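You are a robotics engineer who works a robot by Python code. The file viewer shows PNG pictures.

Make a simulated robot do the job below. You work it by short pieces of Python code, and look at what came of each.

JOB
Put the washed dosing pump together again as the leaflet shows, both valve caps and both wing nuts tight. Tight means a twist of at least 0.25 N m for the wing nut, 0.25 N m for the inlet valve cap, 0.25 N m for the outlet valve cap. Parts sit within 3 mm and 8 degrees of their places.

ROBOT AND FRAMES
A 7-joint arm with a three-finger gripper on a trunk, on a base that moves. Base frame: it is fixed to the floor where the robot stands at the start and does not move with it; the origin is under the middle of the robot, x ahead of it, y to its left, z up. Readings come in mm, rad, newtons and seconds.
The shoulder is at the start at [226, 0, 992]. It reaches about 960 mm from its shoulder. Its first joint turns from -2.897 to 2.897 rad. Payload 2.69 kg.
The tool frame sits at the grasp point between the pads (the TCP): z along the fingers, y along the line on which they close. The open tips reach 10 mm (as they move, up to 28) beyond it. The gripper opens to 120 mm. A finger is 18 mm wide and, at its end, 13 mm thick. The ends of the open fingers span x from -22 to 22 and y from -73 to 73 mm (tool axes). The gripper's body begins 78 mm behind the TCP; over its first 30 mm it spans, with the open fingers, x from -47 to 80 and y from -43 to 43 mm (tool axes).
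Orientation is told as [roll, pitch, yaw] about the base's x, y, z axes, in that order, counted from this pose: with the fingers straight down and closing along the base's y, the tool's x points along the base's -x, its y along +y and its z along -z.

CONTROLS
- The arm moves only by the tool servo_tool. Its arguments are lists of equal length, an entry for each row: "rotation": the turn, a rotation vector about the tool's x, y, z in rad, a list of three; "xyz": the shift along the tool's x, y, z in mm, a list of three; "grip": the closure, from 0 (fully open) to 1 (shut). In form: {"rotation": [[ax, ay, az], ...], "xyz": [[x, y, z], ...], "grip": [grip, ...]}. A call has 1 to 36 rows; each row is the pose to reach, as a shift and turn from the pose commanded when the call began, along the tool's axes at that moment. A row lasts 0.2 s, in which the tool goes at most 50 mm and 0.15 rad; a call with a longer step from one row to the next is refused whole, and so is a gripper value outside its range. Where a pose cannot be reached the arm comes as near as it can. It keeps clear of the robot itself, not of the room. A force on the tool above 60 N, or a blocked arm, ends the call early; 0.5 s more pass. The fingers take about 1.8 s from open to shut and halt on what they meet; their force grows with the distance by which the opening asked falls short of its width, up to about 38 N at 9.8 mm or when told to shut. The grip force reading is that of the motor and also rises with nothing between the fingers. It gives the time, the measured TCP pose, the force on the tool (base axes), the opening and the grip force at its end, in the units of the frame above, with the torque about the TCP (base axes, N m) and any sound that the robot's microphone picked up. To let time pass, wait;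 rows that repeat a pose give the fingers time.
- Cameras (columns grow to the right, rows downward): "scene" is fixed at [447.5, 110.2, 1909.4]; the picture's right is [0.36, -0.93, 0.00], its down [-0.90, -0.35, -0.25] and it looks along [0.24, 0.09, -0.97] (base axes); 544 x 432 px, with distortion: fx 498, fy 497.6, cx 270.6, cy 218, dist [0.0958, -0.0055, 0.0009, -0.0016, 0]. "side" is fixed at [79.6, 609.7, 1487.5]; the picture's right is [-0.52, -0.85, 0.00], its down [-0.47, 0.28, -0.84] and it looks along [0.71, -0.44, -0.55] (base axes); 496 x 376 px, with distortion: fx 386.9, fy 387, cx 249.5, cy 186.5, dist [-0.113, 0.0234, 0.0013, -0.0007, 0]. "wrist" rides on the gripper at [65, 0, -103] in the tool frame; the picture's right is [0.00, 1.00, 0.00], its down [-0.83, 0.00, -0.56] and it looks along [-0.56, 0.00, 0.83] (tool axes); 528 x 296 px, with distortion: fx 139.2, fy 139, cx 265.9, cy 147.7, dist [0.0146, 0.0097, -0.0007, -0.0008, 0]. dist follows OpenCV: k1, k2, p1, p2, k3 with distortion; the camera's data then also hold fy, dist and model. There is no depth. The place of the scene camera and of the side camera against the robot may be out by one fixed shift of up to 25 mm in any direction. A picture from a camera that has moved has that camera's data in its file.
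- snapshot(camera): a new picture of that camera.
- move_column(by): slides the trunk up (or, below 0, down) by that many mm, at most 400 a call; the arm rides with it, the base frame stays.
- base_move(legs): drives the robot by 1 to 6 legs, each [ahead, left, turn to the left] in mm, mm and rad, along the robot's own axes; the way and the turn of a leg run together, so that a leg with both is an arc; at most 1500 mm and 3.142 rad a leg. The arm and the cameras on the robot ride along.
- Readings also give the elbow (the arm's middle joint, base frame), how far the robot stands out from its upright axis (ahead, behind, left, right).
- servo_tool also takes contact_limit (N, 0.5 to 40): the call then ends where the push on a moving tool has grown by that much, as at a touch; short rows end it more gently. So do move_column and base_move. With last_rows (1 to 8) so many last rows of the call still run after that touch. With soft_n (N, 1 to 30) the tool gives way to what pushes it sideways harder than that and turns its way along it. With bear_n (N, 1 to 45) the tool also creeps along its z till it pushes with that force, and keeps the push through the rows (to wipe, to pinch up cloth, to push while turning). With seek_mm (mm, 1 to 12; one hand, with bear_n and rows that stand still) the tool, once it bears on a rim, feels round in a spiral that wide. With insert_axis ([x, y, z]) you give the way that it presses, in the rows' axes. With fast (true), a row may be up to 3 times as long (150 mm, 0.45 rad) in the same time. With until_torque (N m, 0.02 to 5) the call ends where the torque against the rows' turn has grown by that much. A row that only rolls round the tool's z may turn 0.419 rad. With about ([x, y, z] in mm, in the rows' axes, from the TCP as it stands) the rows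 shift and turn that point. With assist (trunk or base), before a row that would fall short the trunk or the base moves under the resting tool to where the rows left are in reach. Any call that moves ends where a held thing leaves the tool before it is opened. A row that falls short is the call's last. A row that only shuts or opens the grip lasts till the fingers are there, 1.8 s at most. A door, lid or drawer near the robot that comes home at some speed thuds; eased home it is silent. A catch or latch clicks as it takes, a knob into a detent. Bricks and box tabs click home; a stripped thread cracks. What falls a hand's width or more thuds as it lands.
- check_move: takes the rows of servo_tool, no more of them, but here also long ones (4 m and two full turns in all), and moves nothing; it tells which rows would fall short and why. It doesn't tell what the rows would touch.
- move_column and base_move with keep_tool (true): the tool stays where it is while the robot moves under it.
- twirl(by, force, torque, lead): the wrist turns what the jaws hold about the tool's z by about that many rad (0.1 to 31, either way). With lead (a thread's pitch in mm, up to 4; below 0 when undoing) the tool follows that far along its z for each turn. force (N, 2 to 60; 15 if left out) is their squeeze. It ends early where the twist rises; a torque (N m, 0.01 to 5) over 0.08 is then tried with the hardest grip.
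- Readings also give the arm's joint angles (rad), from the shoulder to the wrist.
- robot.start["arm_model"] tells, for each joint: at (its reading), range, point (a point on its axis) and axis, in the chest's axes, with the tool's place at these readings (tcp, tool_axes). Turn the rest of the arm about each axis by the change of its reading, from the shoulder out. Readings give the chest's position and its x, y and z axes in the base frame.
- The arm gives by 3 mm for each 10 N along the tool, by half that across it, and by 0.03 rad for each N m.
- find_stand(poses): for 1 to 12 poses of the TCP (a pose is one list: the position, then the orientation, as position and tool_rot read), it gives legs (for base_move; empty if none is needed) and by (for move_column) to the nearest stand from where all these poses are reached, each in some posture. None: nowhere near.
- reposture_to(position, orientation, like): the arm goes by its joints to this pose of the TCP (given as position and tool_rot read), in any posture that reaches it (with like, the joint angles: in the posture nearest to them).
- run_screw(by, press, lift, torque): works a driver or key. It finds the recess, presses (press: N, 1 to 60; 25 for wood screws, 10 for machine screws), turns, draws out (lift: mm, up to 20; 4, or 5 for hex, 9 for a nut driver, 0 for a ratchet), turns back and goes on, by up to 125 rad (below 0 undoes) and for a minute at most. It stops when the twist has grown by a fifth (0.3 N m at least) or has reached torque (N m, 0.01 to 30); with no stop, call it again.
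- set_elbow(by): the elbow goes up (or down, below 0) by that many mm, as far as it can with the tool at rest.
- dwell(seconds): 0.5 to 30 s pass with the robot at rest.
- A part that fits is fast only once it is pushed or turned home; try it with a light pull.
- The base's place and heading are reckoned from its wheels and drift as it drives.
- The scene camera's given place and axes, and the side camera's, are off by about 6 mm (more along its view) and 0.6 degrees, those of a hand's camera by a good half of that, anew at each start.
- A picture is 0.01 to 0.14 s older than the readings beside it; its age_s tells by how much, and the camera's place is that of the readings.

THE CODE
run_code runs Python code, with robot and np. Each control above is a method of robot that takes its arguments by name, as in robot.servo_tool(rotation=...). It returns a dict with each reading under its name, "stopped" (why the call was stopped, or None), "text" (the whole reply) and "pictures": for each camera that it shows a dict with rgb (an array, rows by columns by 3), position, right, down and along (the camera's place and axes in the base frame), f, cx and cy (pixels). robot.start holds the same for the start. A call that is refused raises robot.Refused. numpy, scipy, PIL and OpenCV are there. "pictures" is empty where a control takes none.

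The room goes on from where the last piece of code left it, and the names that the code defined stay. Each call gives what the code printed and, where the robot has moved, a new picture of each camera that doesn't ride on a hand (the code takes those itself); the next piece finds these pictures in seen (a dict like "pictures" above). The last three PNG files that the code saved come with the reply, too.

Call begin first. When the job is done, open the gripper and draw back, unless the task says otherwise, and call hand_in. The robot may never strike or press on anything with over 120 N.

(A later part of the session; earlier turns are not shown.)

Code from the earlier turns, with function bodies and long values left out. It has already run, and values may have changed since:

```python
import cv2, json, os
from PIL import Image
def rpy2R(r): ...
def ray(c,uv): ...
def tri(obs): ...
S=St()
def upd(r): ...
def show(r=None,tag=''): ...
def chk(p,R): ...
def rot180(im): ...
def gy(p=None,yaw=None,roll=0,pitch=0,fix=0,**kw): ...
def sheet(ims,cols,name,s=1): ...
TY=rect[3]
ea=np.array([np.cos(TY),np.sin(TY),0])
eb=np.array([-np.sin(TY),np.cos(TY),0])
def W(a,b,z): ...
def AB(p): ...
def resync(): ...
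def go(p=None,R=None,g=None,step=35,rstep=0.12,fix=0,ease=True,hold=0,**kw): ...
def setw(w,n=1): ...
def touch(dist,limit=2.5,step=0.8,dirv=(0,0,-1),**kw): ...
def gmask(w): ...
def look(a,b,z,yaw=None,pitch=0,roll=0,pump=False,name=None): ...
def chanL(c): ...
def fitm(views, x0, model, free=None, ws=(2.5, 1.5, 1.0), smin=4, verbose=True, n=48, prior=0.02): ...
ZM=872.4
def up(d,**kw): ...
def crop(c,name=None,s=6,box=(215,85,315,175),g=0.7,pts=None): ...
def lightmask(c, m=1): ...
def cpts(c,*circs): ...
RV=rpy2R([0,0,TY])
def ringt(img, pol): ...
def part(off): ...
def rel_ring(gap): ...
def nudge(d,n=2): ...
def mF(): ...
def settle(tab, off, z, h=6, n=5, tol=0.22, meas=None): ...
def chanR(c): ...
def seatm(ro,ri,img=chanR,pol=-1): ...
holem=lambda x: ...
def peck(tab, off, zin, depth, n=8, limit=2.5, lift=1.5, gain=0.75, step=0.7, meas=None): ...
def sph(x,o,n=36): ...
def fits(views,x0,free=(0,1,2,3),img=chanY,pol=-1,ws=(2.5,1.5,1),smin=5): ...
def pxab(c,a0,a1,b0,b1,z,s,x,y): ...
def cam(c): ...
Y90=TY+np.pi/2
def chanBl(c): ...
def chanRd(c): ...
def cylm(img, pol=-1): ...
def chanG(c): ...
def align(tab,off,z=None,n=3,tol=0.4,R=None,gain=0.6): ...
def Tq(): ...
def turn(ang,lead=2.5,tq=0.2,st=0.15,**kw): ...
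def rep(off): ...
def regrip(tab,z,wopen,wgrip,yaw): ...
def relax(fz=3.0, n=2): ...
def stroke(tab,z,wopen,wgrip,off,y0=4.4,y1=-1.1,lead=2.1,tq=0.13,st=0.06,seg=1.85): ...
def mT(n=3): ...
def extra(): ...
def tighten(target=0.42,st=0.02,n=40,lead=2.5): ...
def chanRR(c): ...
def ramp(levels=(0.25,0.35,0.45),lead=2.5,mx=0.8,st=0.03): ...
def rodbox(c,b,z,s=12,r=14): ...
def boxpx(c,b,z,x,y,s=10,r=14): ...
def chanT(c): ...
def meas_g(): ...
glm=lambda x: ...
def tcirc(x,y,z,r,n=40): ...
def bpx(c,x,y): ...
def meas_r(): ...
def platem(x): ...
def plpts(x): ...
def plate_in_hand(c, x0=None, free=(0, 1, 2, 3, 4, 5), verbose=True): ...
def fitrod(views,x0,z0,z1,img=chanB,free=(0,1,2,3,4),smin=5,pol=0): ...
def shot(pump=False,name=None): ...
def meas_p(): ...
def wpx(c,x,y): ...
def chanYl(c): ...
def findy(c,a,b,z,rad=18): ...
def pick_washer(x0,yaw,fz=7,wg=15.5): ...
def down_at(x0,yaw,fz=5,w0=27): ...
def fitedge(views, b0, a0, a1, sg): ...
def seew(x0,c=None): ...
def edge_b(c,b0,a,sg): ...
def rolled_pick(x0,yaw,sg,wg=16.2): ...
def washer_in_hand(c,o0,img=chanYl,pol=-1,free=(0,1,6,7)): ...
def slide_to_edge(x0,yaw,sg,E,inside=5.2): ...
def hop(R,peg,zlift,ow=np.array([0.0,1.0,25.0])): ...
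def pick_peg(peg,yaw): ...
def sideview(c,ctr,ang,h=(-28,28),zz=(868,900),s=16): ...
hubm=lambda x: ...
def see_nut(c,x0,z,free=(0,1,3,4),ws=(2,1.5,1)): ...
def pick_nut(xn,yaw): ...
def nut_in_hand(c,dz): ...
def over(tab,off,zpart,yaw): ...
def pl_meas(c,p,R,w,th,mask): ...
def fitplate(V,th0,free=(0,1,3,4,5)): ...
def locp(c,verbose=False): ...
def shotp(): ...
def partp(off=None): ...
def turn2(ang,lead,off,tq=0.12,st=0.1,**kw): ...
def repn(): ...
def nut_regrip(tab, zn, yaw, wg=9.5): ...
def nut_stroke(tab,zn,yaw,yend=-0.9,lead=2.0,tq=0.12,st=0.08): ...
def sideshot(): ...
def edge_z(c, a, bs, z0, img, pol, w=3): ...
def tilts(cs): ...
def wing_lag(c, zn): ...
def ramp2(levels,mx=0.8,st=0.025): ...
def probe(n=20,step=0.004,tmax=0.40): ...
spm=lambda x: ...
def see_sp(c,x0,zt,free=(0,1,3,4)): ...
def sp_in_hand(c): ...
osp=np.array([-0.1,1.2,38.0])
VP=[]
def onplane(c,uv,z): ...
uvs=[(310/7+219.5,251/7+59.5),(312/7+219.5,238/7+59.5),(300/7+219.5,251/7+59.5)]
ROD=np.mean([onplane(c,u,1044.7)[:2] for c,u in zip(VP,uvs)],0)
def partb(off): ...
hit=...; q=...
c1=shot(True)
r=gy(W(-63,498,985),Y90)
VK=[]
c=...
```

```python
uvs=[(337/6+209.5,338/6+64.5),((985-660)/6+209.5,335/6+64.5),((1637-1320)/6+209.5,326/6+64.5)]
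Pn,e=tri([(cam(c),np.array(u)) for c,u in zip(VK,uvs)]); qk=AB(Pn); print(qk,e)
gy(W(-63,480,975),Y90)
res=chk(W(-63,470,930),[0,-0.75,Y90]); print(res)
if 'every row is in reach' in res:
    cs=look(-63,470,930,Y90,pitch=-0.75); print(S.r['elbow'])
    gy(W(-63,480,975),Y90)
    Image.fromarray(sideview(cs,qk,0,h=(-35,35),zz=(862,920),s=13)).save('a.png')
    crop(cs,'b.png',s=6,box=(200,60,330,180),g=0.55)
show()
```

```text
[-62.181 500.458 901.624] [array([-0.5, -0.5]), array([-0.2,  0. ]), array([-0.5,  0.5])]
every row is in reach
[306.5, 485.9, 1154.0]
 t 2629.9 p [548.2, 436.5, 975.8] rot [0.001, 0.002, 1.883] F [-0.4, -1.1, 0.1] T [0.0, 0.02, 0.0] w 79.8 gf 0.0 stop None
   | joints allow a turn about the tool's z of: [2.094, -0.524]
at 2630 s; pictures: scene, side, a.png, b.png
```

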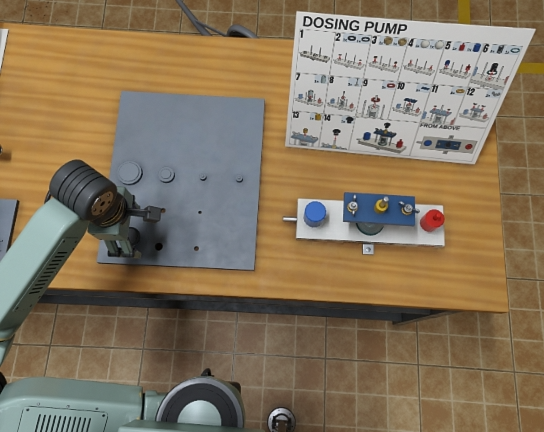

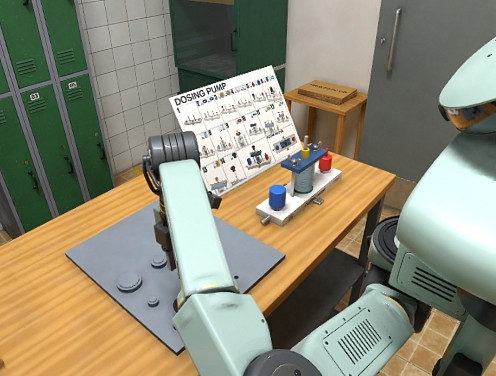

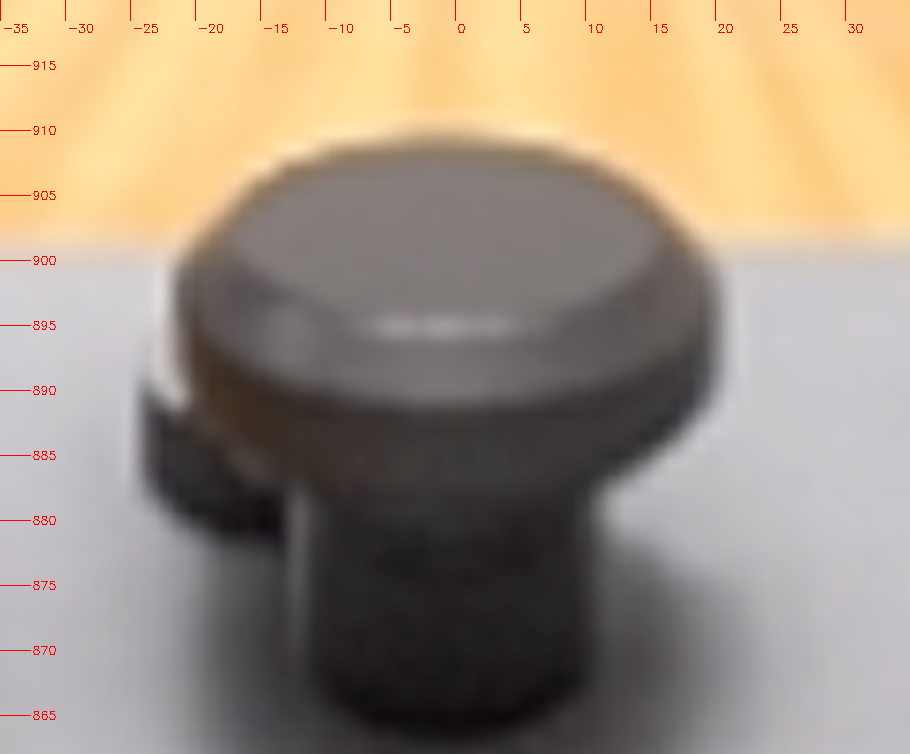

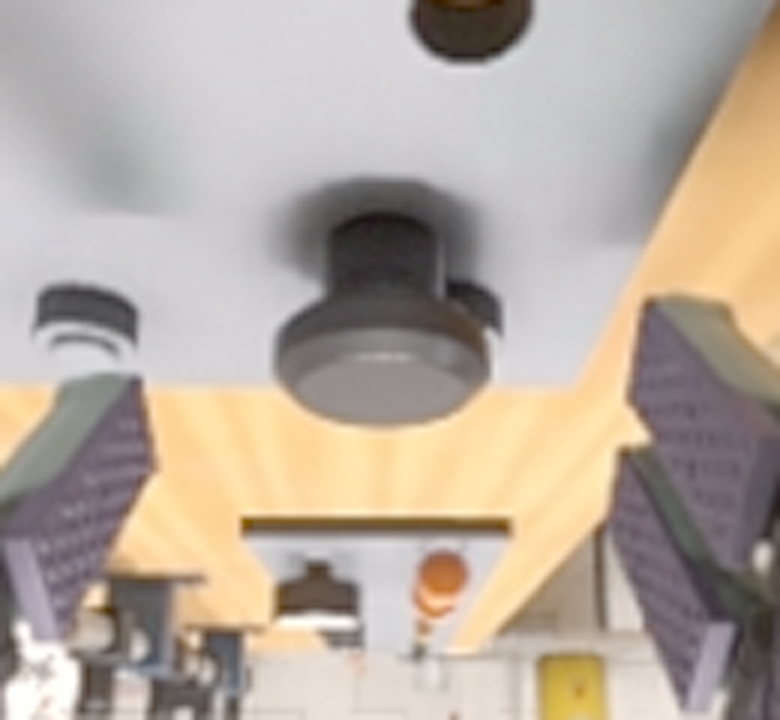

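```python
yaw=TY+2.05; R=rpy2R([0,0,yaw]); d=AB(W(0,0,0)+R@np.array([0,0.6,0]))[:2]
knm=lambda x:[(x[0],x[1],x[2]-3.5,x[3],'far',1,chanL),(x[0],x[1],x[2]-9,x[3],'near',1,chanL)]
xk=fitm(VK,[qk[0],qk[1],902,20.5],knm,free=(0,1,3),ws=(2.5,1.5,1))
print(chk(W(xk[0],xk[1],914),[0,0,yaw]))
setw(52); gy(W(xk[0]-d[0],xk[1]-d[1],945),yaw,fix=1)
go(W(xk[0]-d[0],xk[1]-d[1],918),R,step=4,contact_limit=3,hold=1); assert not S.r['stopped']
def see_kn(c,x0,zt,free=(0,1,3)):
    c2=dict(c); c2['mask']=lightmask(c,1); return fitm([c2],[x0[0],x0[1],zt,20.5],knm,free=free,ws=(2,1.5,1))
c=shot(); x=see_kn(c,xk,902); o=c['Rr'].T@(W(*x[:3])-c['p']); print('off',o)
e=c['Rr']@np.array([o[0],o[1]-0.6,0]); nudge((0.8*e@ea,0.8*e@eb,0),1)
hit=touch(c['p'][2]-912.5,limit=2.5,step=0.8); c=shot(); print(hit,AB(c['p']))
x=see_kn(c,xk,902); o=c['Rr'].T@(W(*x[:3])-c['p']); print('off',o)
crop(c,'a.png',s=8,box=(220,85,310,170),g=0.55,pts=cpts(c,(x[0],x[1],898.5,x[3]),(x[0],x[1],902,17))); show()
```

```text
fit [-61.83 500.51 902.    20.22] n 125 med 0.19
every row is in reach
fit [-62.04 500.07 902.    20.26] n 49 med 0.28
off [ 0.246  1.387 15.478]
False [-61.571 500.418 912.964]
fit [-62.08 500.04 902.    20.24] n 46 med 0.27
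off [ 0.036  0.593 10.966]
 t 2637.9 p [543.3, 455.6, 913.2] rot [0.005, 0.006, 2.366] F [-0.2, 0.1, -0.1] T [0.0, 0.02, 0.0] w 51.4 gf 0.1 stop None
   | joints allow a turn about the tool's z of: [2.443, -0.698]
at 2638 s; pictures: scene, side, a.png
```

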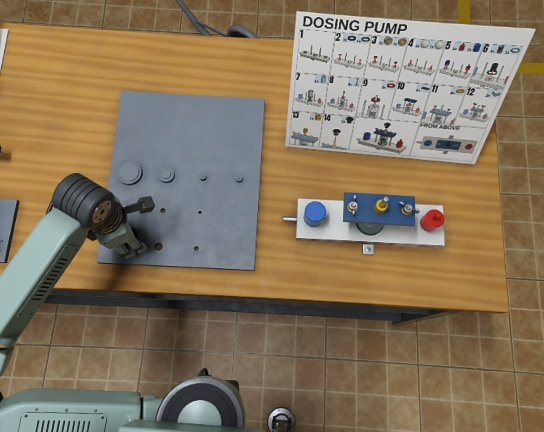

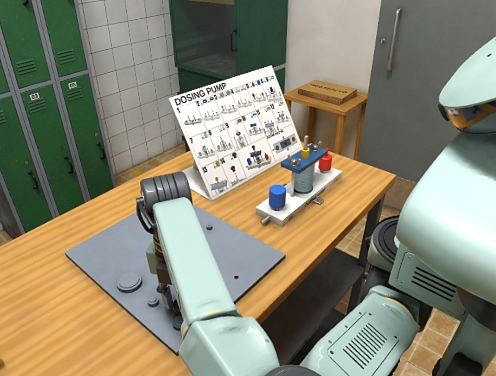

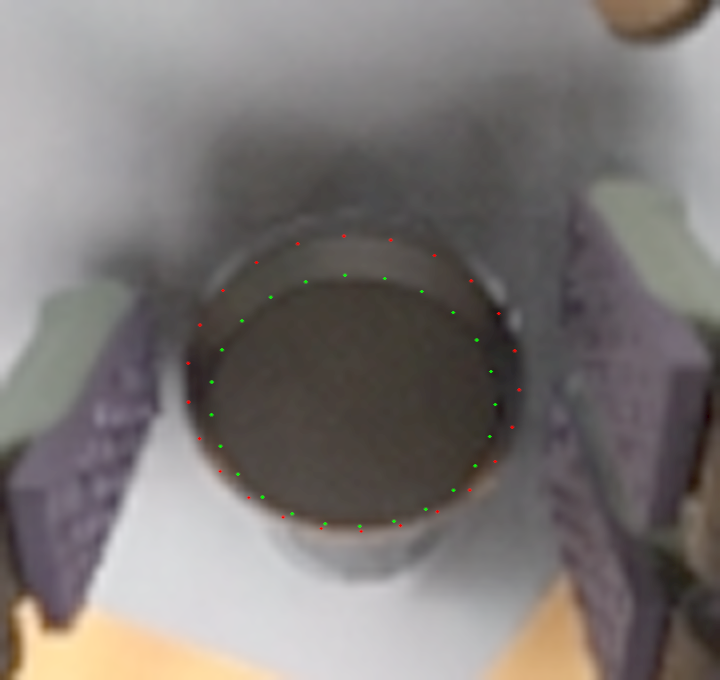

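```python
setw(45,2); setw(35,2); print(S.r['gripper_width'],S.r['gripper_force'],mF())
c0=shot(); dzk=c0['p'][2]-ZM; print(dzk)
def kn_in_hand(c):
    q=AB(c['p']+c['Rr']@np.array([0,0.8,dzk-29.6])); x=see_kn(c,q,q[2]); o=c['Rr'].T@(W(*x[:3])-c['p'])+[0,0,29.6]; print('  in hand',o.round(2)); return o
kn_in_hand(c0)
up(8,step=2); c1=shot(); kn_in_hand(c1)
upd(robot.dwell(seconds=3)); c2=shot(); kn_in_hand(c2)
sheet([crop(c,s=7,box=(220,85,310,170),g=0.55) for c in(c0,c1,c2)],3,'a.png'); show()
```

```text
41.0 19.6 [-0.088 -0.077  0.26 ]
40.56338667653142
fit [-62.27 500.09 902.    19.91] n 39 med 0.11
  in hand [-0.04  0.75 40.56]
fit [-62.37 500.22 909.82  20.  ] n 36 med 0.15
  in hand [ 0.    0.75 40.56]
fit [-62.4  500.24 909.8   19.99] n 37 med 0.14
  in hand [-0.04  0.78 40.56]
 t 2644.4 p [543.4, 456.3, 921.3] rot [0.005, 0.006, 2.366] F [0.0, -0.2, 0.1] T [-0.02, 0.01, 0.02] w 41.0 gf 19.3 stop None
   | mean force: [0.13, 0.03, -0.37]
at 2644 s; pictures: scene, side, a.png
```

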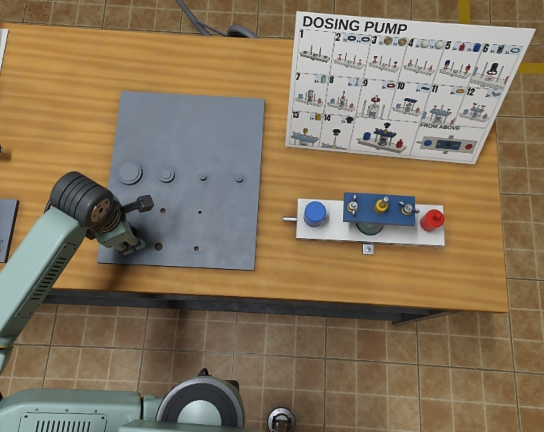

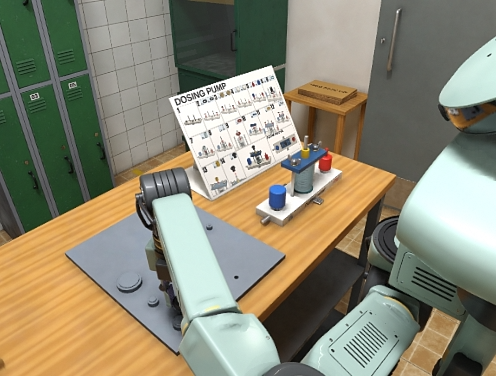

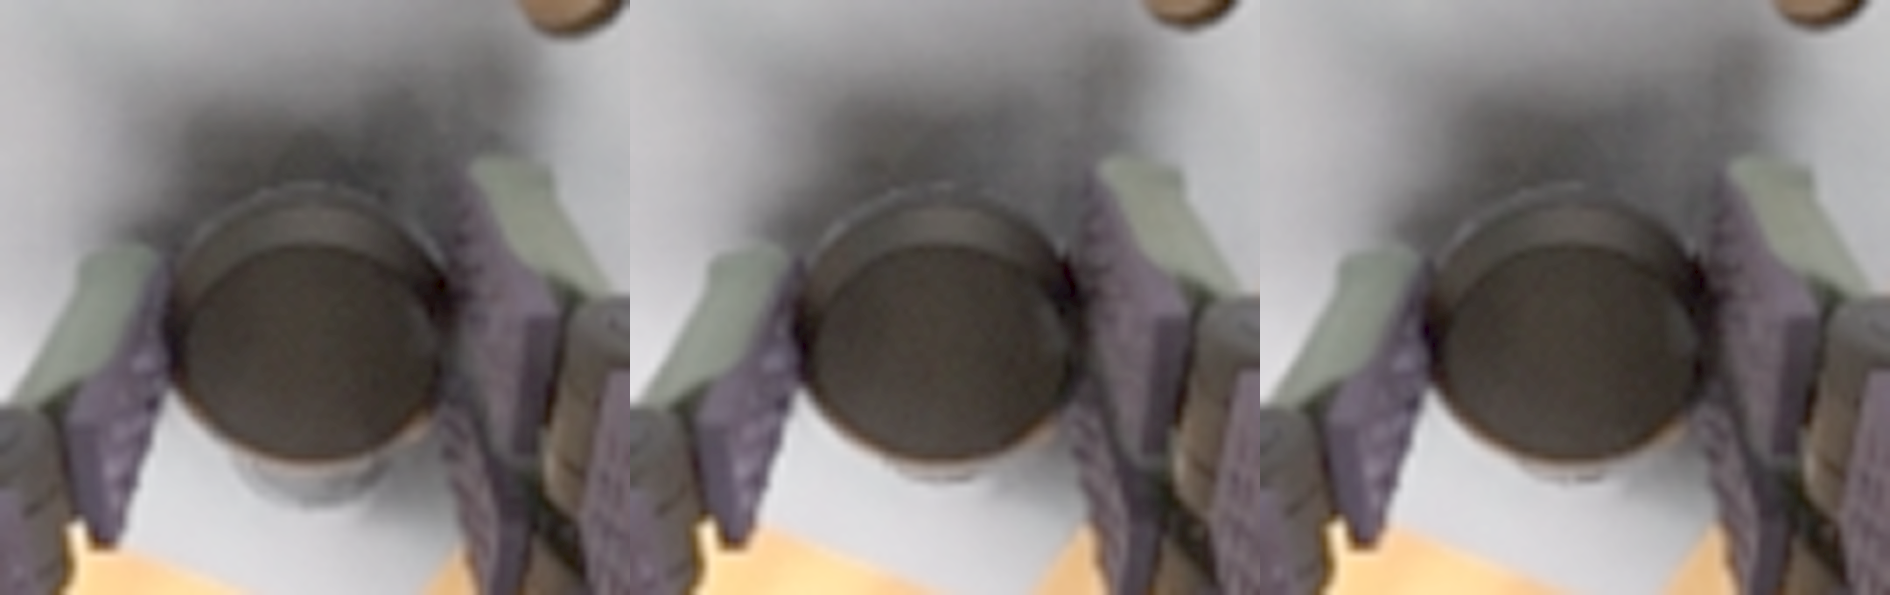

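```python
okn=np.array([0.0,0.75,40.6])
up(55,step=12); r=gy(W(40,400,1010),Y90,step=25); assert not r['stopped']
r=gy(W(60,300,1115),Y90,step=25); assert not r['stopped']
r=gy(W(0,100,1115),Y90,step=25); VP=[]
for (a,b,z,yw) in [(0,38,1100,Y90),(29,24,1100,TY+0.7),(38,0,1100,TY),(29,-24,1100,TY-0.7)]:
    VP.append(look(a,b,z,yw,pump=True))
kn_in_hand(VP[-1])
sheet([crop(c,s=12,box=(240,60,290,110),pts=cpts(c,(-0.3,0.0,1044.7,5))) for c in VP],2,'a.png'); show()
```

```text
fit [  29.82  -24.67 1089.79   20.64] n 36 med 0.17
  in hand [-0.76  0.76 40.56]
 t 2663.3 p [790.7, -15.2, 1101.3] rot [-0.005, 0.001, -0.389] F [-0.5, 0.5, 0.1] T [0.0, 0.02, -0.01] w 41.0 gf 18.8 stop None
   | joints allow a turn about the tool's z of: [0.524, -5.411]
at 2663 s; pictures: scene, side, a.png
```

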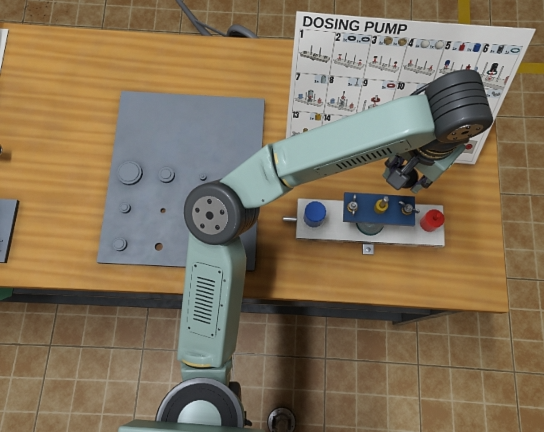

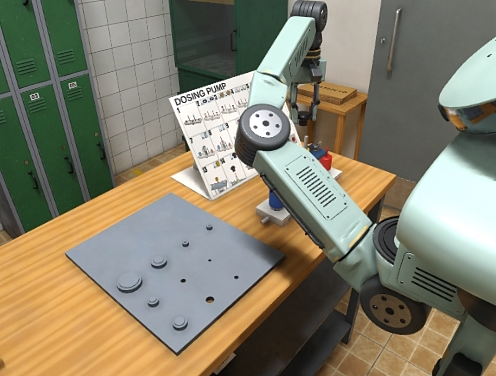

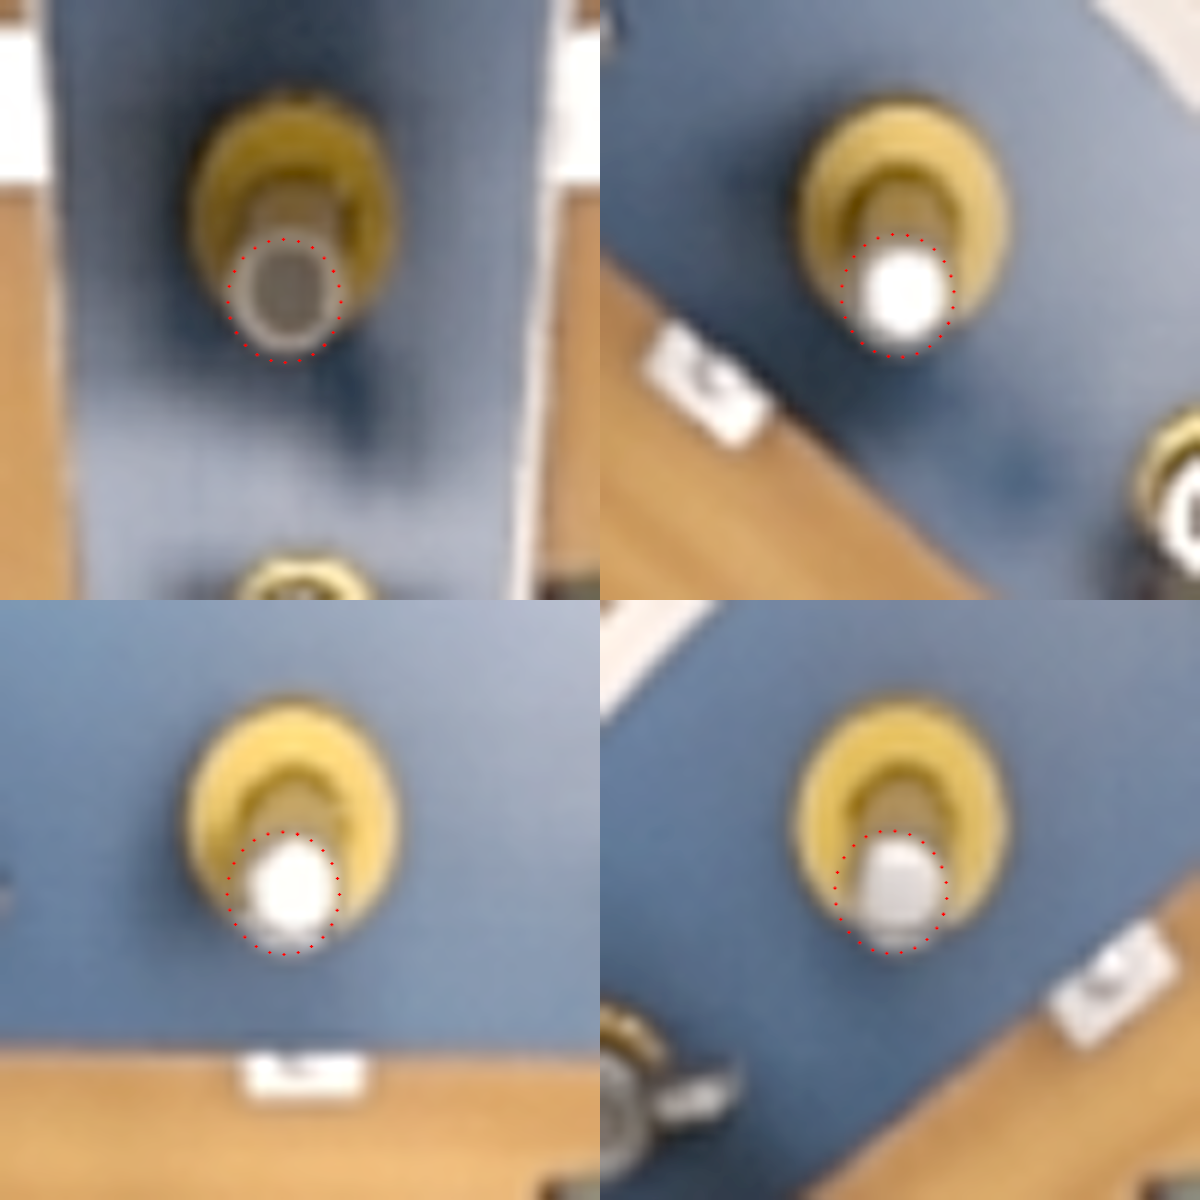

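```python
uvs=[(288,290),(903-600,293),(293,888-600),(899-600,884-600)]
qs=[]
for c,u in zip(VP,uvs):
    u=(u[0]/12+239.5,u[1]/12+59.5); c_=dict(c); locp(c_); qs+=[onplane(c,u,1044.7),onplane(c_,u,1044.7)]; print(qs[-2],qs[-1])
ROD=np.mean(qs,0)[:2]; print(ROD)
gy(over(ROD,okn,1062,TY),TY)
r=go(over(ROD,okn,1048,TY),RV,step=4,contact_limit=3,hold=1); print(r['stopped'])
for i in range(4):
    c,q=partb(okn); e=ROD-q[:2]; print(q,e)
    if np.linalg.norm(e)<0.35: break
    nudge((0.6*e[0],0.6*e[1],0),1)
hit=touch(10,limit=2.2,step=0.6); c,q=partb(okn); print(hit,q,mF(),extra())
crop(c,'a.png',s=7,box=(215,70,315,170),g=0.6); show()
```

```text
[  -0.629   -0.986 1044.7  ] [   0.032    0.432 1044.7  ]
[  -0.844    0.149 1044.7  ] [   0.085    0.244 1044.7  ]
[  -0.821    0.866 1044.7  ] [  -0.083    0.483 1044.7  ]
[  -0.412    1.047 1044.7  ] [  -0.091    0.531 1044.7  ]
[-0.346  0.346]
None
[  -0.562   -0.551 1047.705] [0.216 0.897]
[  -0.565    0.511 1047.729] [ 0.22  -0.165]
False [  -0.195    0.536 1038.403] [-0.154 -0.476 -0.6  ] []
 t 2671.8 p [755.9, -0.3, 1078.7] rot [-0.001, -0.001, 0.31] F [0.0, -0.5, -0.6] T [0.04, -0.02, 0.01] w 41.0 gf 19.2 stop None
   | joints allow a turn about the tool's z of: [1.222, -4.712]
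at 2672 s; pictures: scene, side, a.png
```

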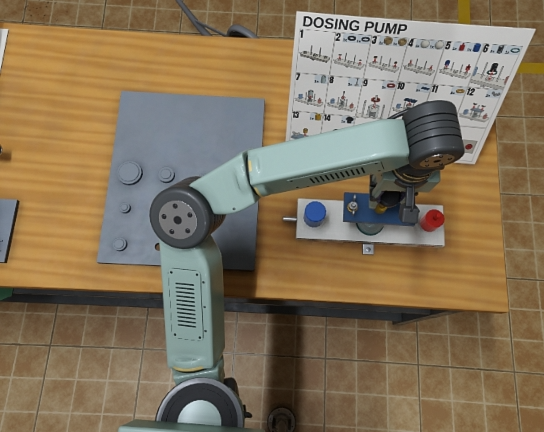

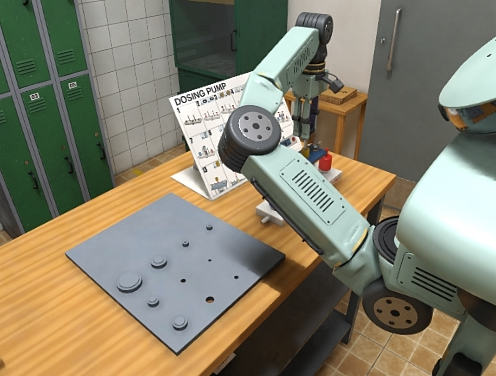

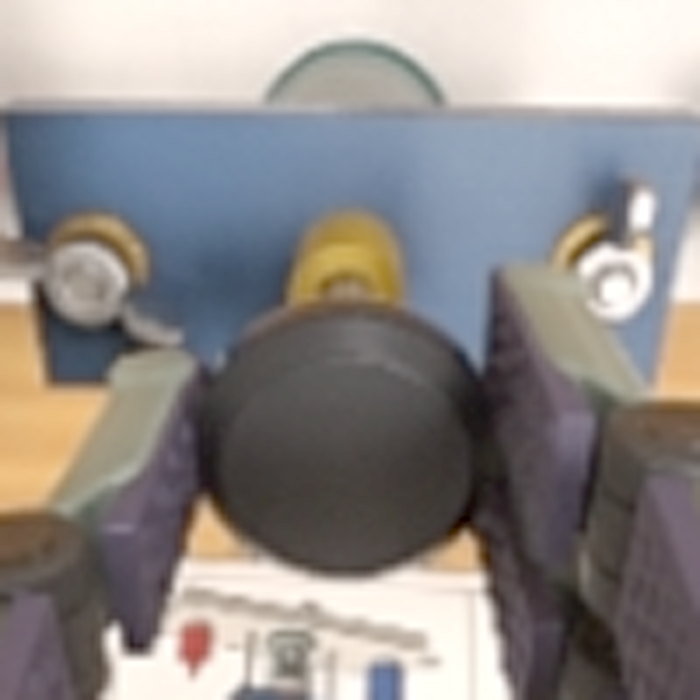

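```python
for k in range(4):
    hit=touch(6,limit=3.0,step=0.6); ex=extra(); c,q=partb(okn); print(hit,q,mF(),S.r['gripper_width'],ex)
    if hit: break
if hit:
    for k in range(4):
        nudge((0,0,-0.7),1); ex=extra(); f=mF(); c,q=partb(okn); print(q,f,ex)
crop(c,'a.png',s=7,box=(215,70,315,170),g=0.6); show()
```

```text
False [  -0.006    0.308 1032.34 ] [ 0.159 -0.157 -0.8  ] 41.0 []
True [  -0.011    0.62  1031.891] [0.849 0.671 3.4  ] 41.0 ['heard: snap', "stopped in row 3: the force on the tool changed by as much as was asked; the commanded pose now lies on the row's line, as far along as the tool got"]
[  -0.055    0.58  1031.914] [0.111 0.437 2.49 ] []
[  -0.178    0.683 1031.851] [0.305 0.29  4.97 ] []
[  -0.206    0.689 1031.901] [0.672 0.16  5.08 ] []
[   0.168    0.909 1032.027] [ 0.583 -0.084  6.84 ] []
 t 2677.9 p [757.0, -0.3, 1072.3] rot [0.0, -0.004, 0.311] F [0.3, 0.9, 7.3] T [0.09, 0.03, 0.02] w 41.0 gf 18.2 stop None
   | mean force: [0.58, 0.1, 6.84]
   | joints allow a turn about the tool's z of: [1.222, -4.712]
at 2678 s; pictures: scene, side, a.png
```

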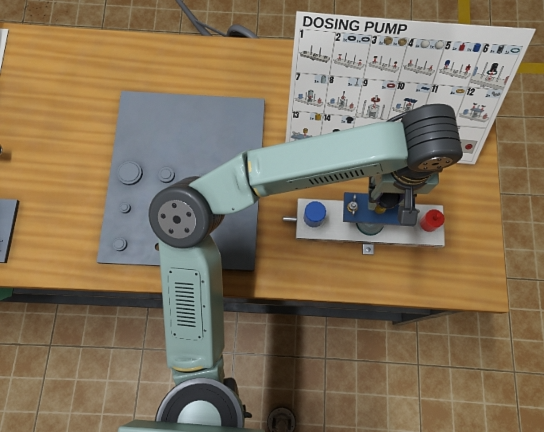

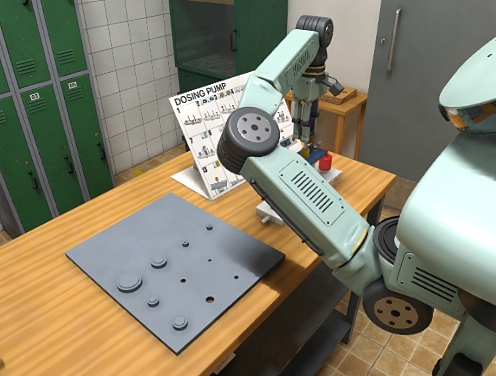

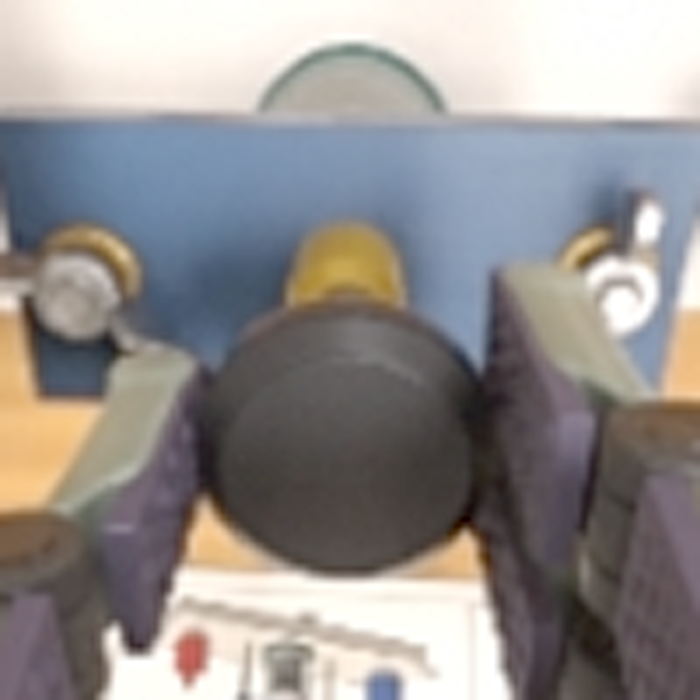

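```python
for k in range(3):
    nudge((0,0,-0.8),1); ex=extra(); f=mF(); c,q=partb(okn); print(q,f,ex)
relax(0.0,3); c,q=partb(okn); print('relaxed',q,mF())
hit=touch(2.2,limit=3.0,step=0.5,dirv=(0,0,1)); print(hit,extra())
upd(robot.dwell(seconds=4)); f=mF(); c,q=partb(okn); print('lifted',q,f)
hit=touch(4,limit=3.0,step=0.5); ex=extra(); c,q=partb(okn); print(hit,q,mF(),ex)
show()
```

```text
[  -0.035    0.9   1032.023] [1.068 0.179 6.99 ] []
[  -0.204    1.041 1031.951] [ 1.03  -0.261  8.76 ] []
[  -0.107    1.062 1031.883] [ 0.523 -0.138 11.59 ] []
relaxed [   0.023    0.783 1031.99 ] [0.293 0.126 0.58 ]
False []
lifted [  -0.576    0.604 1032.572] [ 0.066  0.105 -1.13 ]
True [  -0.012    0.567 1031.834] [-0.594 -0.858  0.   ] ["stopped in row 7: the force on the tool changed by as much as was asked; the commanded pose now lies on the row's line, as far along as the tool got"]
 t 2691.4 p [756.6, -0.9, 1072.9] rot [-0.001, 0.001, 0.31] F [-0.3, -1.0, 0.0] T [-0.03, 0.05, -0.02] w 41.0 gf 18.8 stop stopped in row 7: the force on the tool changed by as much as was asked; the commanded pose now lies on the row's line, as far along as the tool got
   | joints allow a turn about the tool's z of: [1.222, -4.712]
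   | stopped in row 7: the force on the tool changed by as much as was asked; the commanded pose now lies on the row's line, as far along as the tool got
at 2691 s; pictures: scene, side
```

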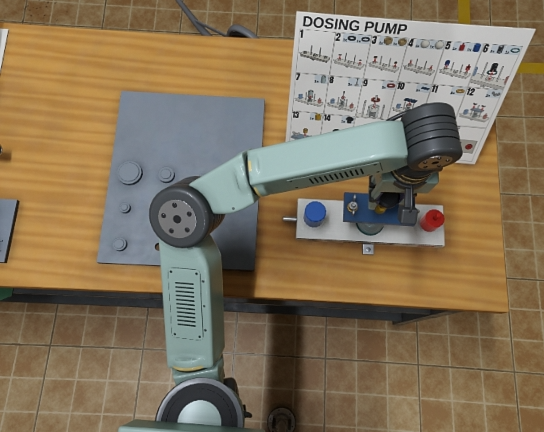

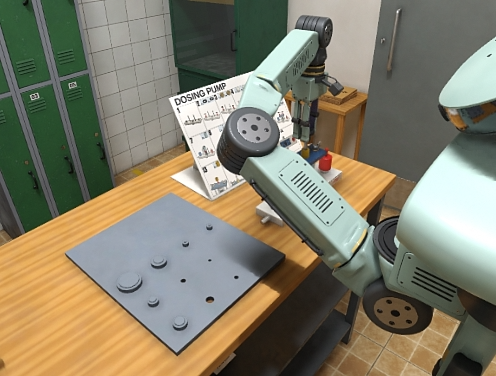

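```python
setw(54,2); resync(); up(55,step=8); c1=shot(True)
r=gy(W(-90,0,1130),TY); setw(110)
r=gy(W(-90,0,1075),TY,pitch=-0.9); assert not r['stopped']
r=go(W(-68,0,1008),[0,-0.9,TY],step=8,contact_limit=4,hold=1); print(r['stopped'])
cs=shot(); tilts(cs)
Image.fromarray(sideview(cs,(0,0),np.pi/2,h=(-160,160),zz=(860,1075),s=5)).save('a.png')
Image.fromarray(rot180(cv2.resize(cs['rgb'],None,fx=3,fy=3,interpolation=cv2.INTER_CUBIC))).save('b.png')
go(W(-90,0,1075),[0,-0.9,TY],step=12); gy(W(-90,0,1130),TY)
crop(c1,'c.png',s=6,box=(190,60,340,170)); show()
```

```text
None
a -29 slope -0.0016 z 984.37 n 30 sd 0.03
a 29 slope 0.0011 z 984.49 n 20 sd 0.68
a 44 slope -0.0026 z 883.97 n 25 sd 0.13
a -44 slope -0.0009 z 884.33 n 40 sd 0.08
 t 2709.1 p [672.0, -27.8, 1128.9] rot [0.001, 0.004, 0.314] F [-0.1, 0.4, 0.4] T [0.02, 0.03, 0.01] w 109.1 gf 0.0 stop None
   | joints allow a turn about the tool's z of: [1.396, -4.363]
at 2709 s; pictures: scene, side, a.png, b.png, c.png
```

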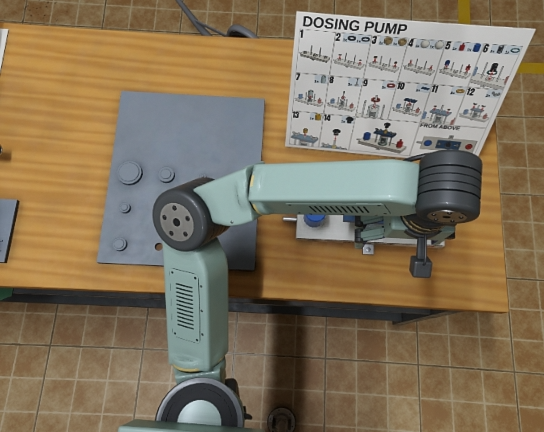

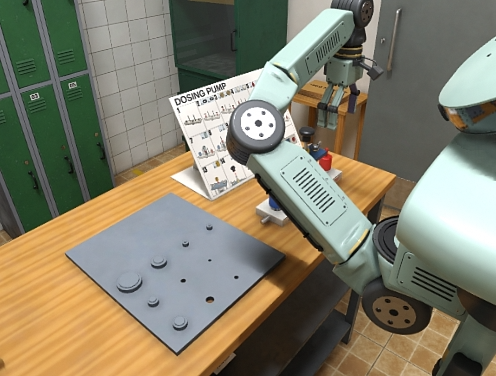

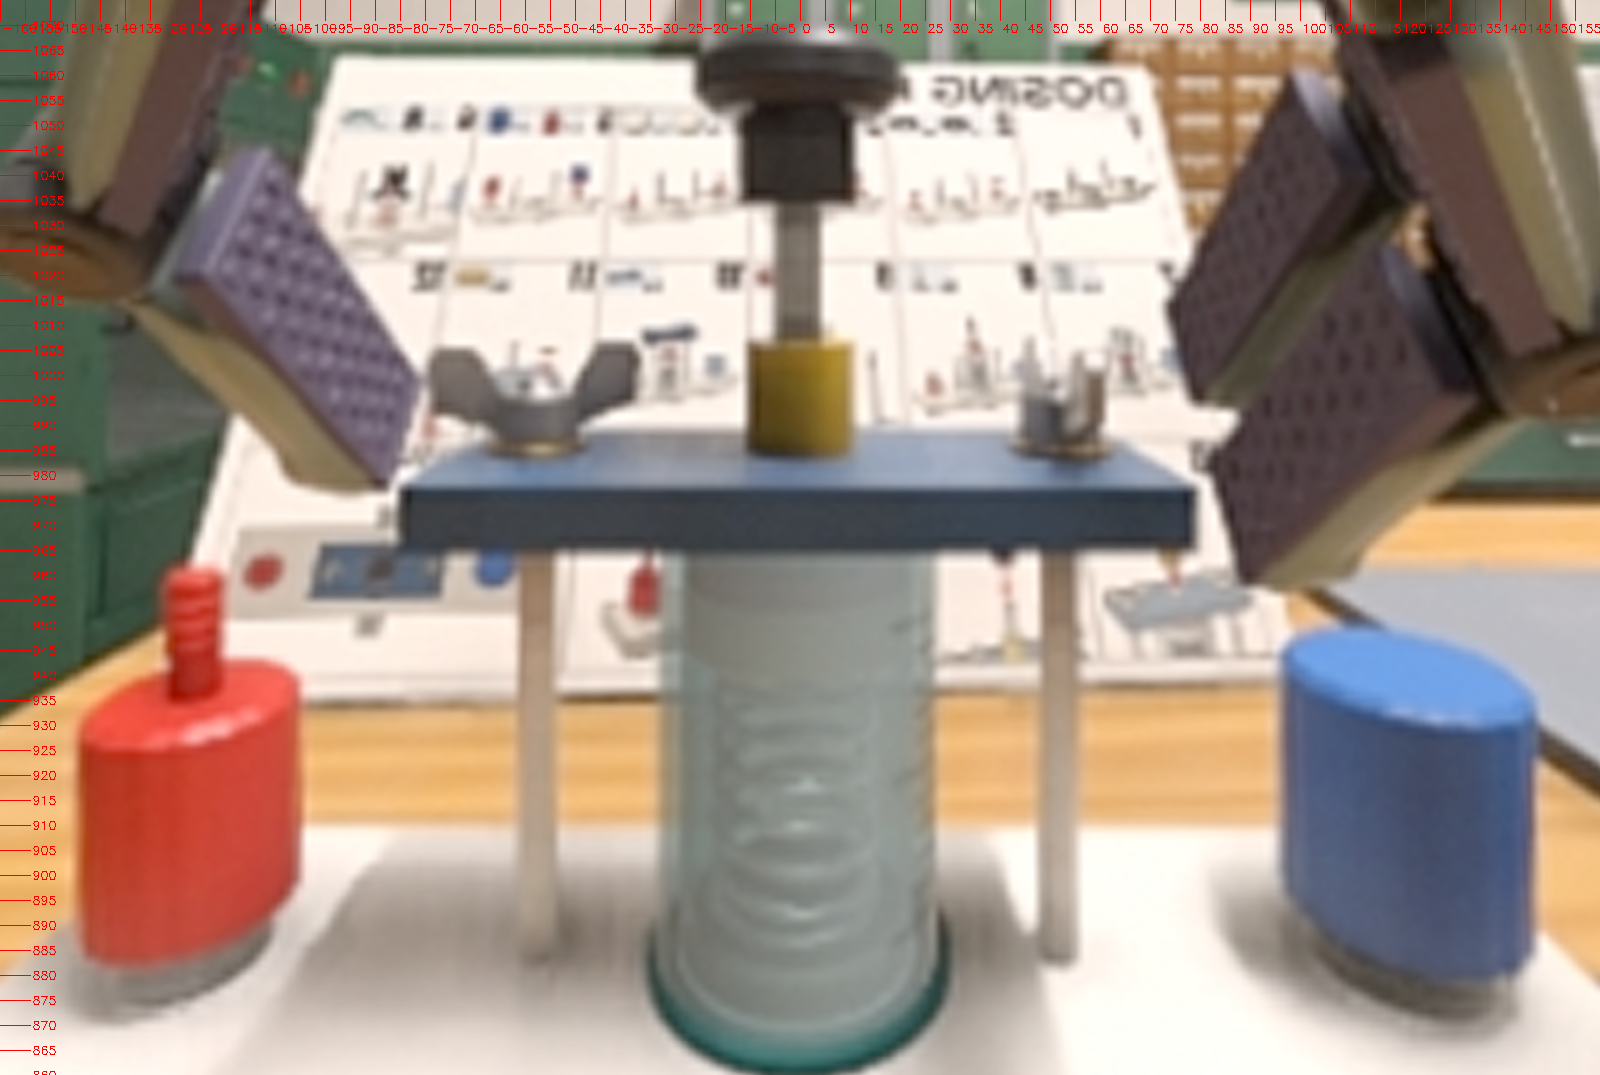

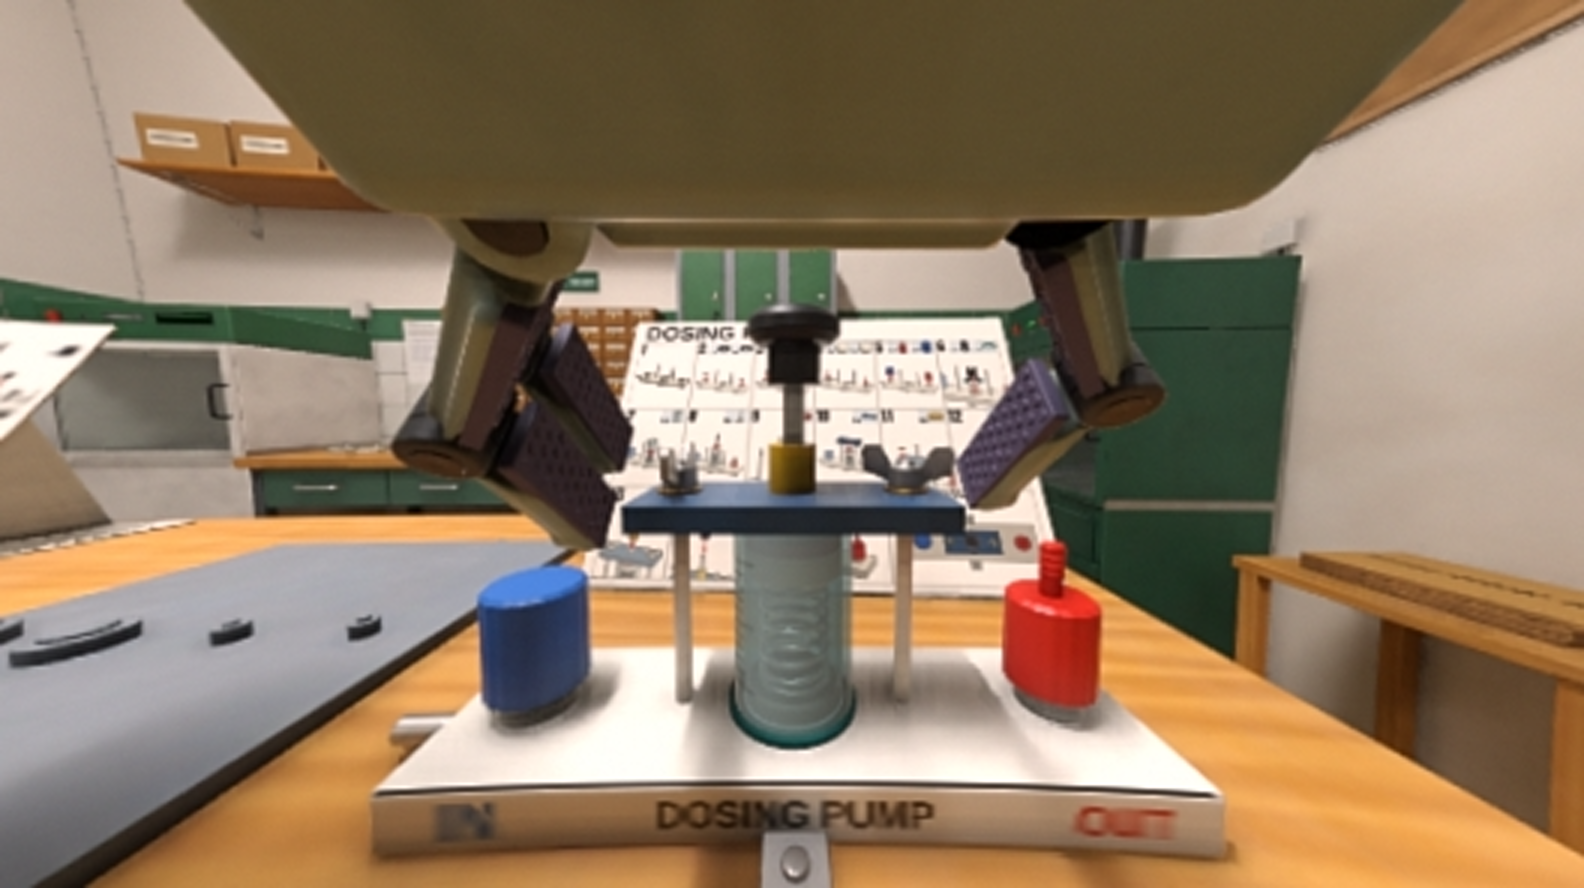

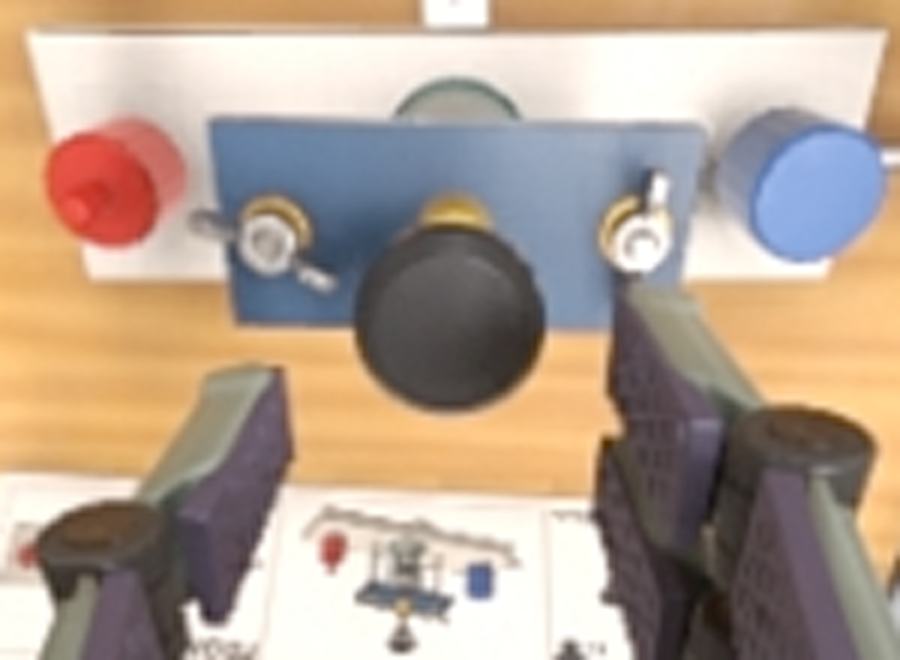

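```python
setw(120); print(chk(W(-20,280,1150),[0,0,TY+0.3]))
r=gy(W(-20,280,1150),TY+0.3); upd(robot.dwell(seconds=3)); show(); print(extra())
c=shot(); Image.fromarray(rot180(cv2.resize(c['rgb'],None,fx=2.5,fy=2.5,interpolation=cv2.INTER_CUBIC))).save('a.png')
```

```text
every row is in reach
 t 2716.1 p [651.0, 259.6, 1148.8] rot [-0.005, 0.001, 0.615] F [-0.2, 0.5, 0.1] T [0.0, -0.01, -0.03] w 120.0 gf 0.1 stop None
   | mean force: [-0.1, 0.33, 0.07]
[]
at 2716 s; pictures: scene, side, a.png
```

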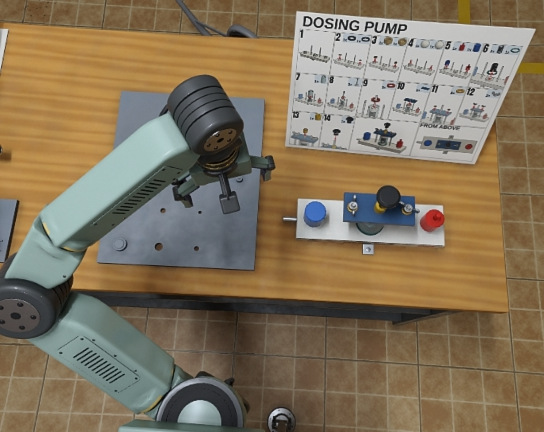

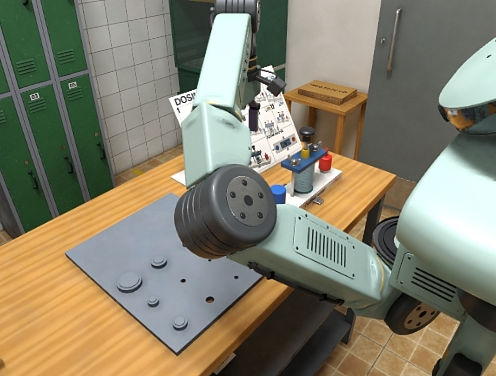

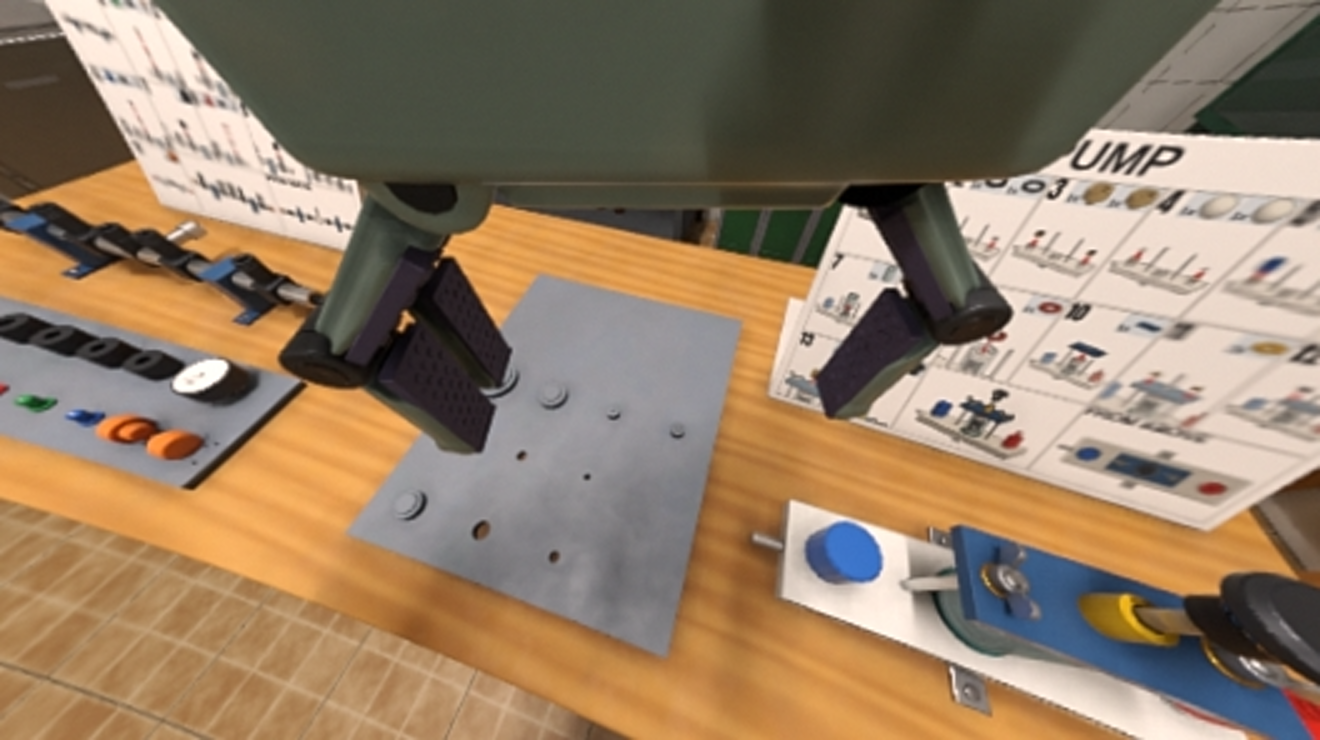

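Request:
hand_in()

```text
Handed in.
```

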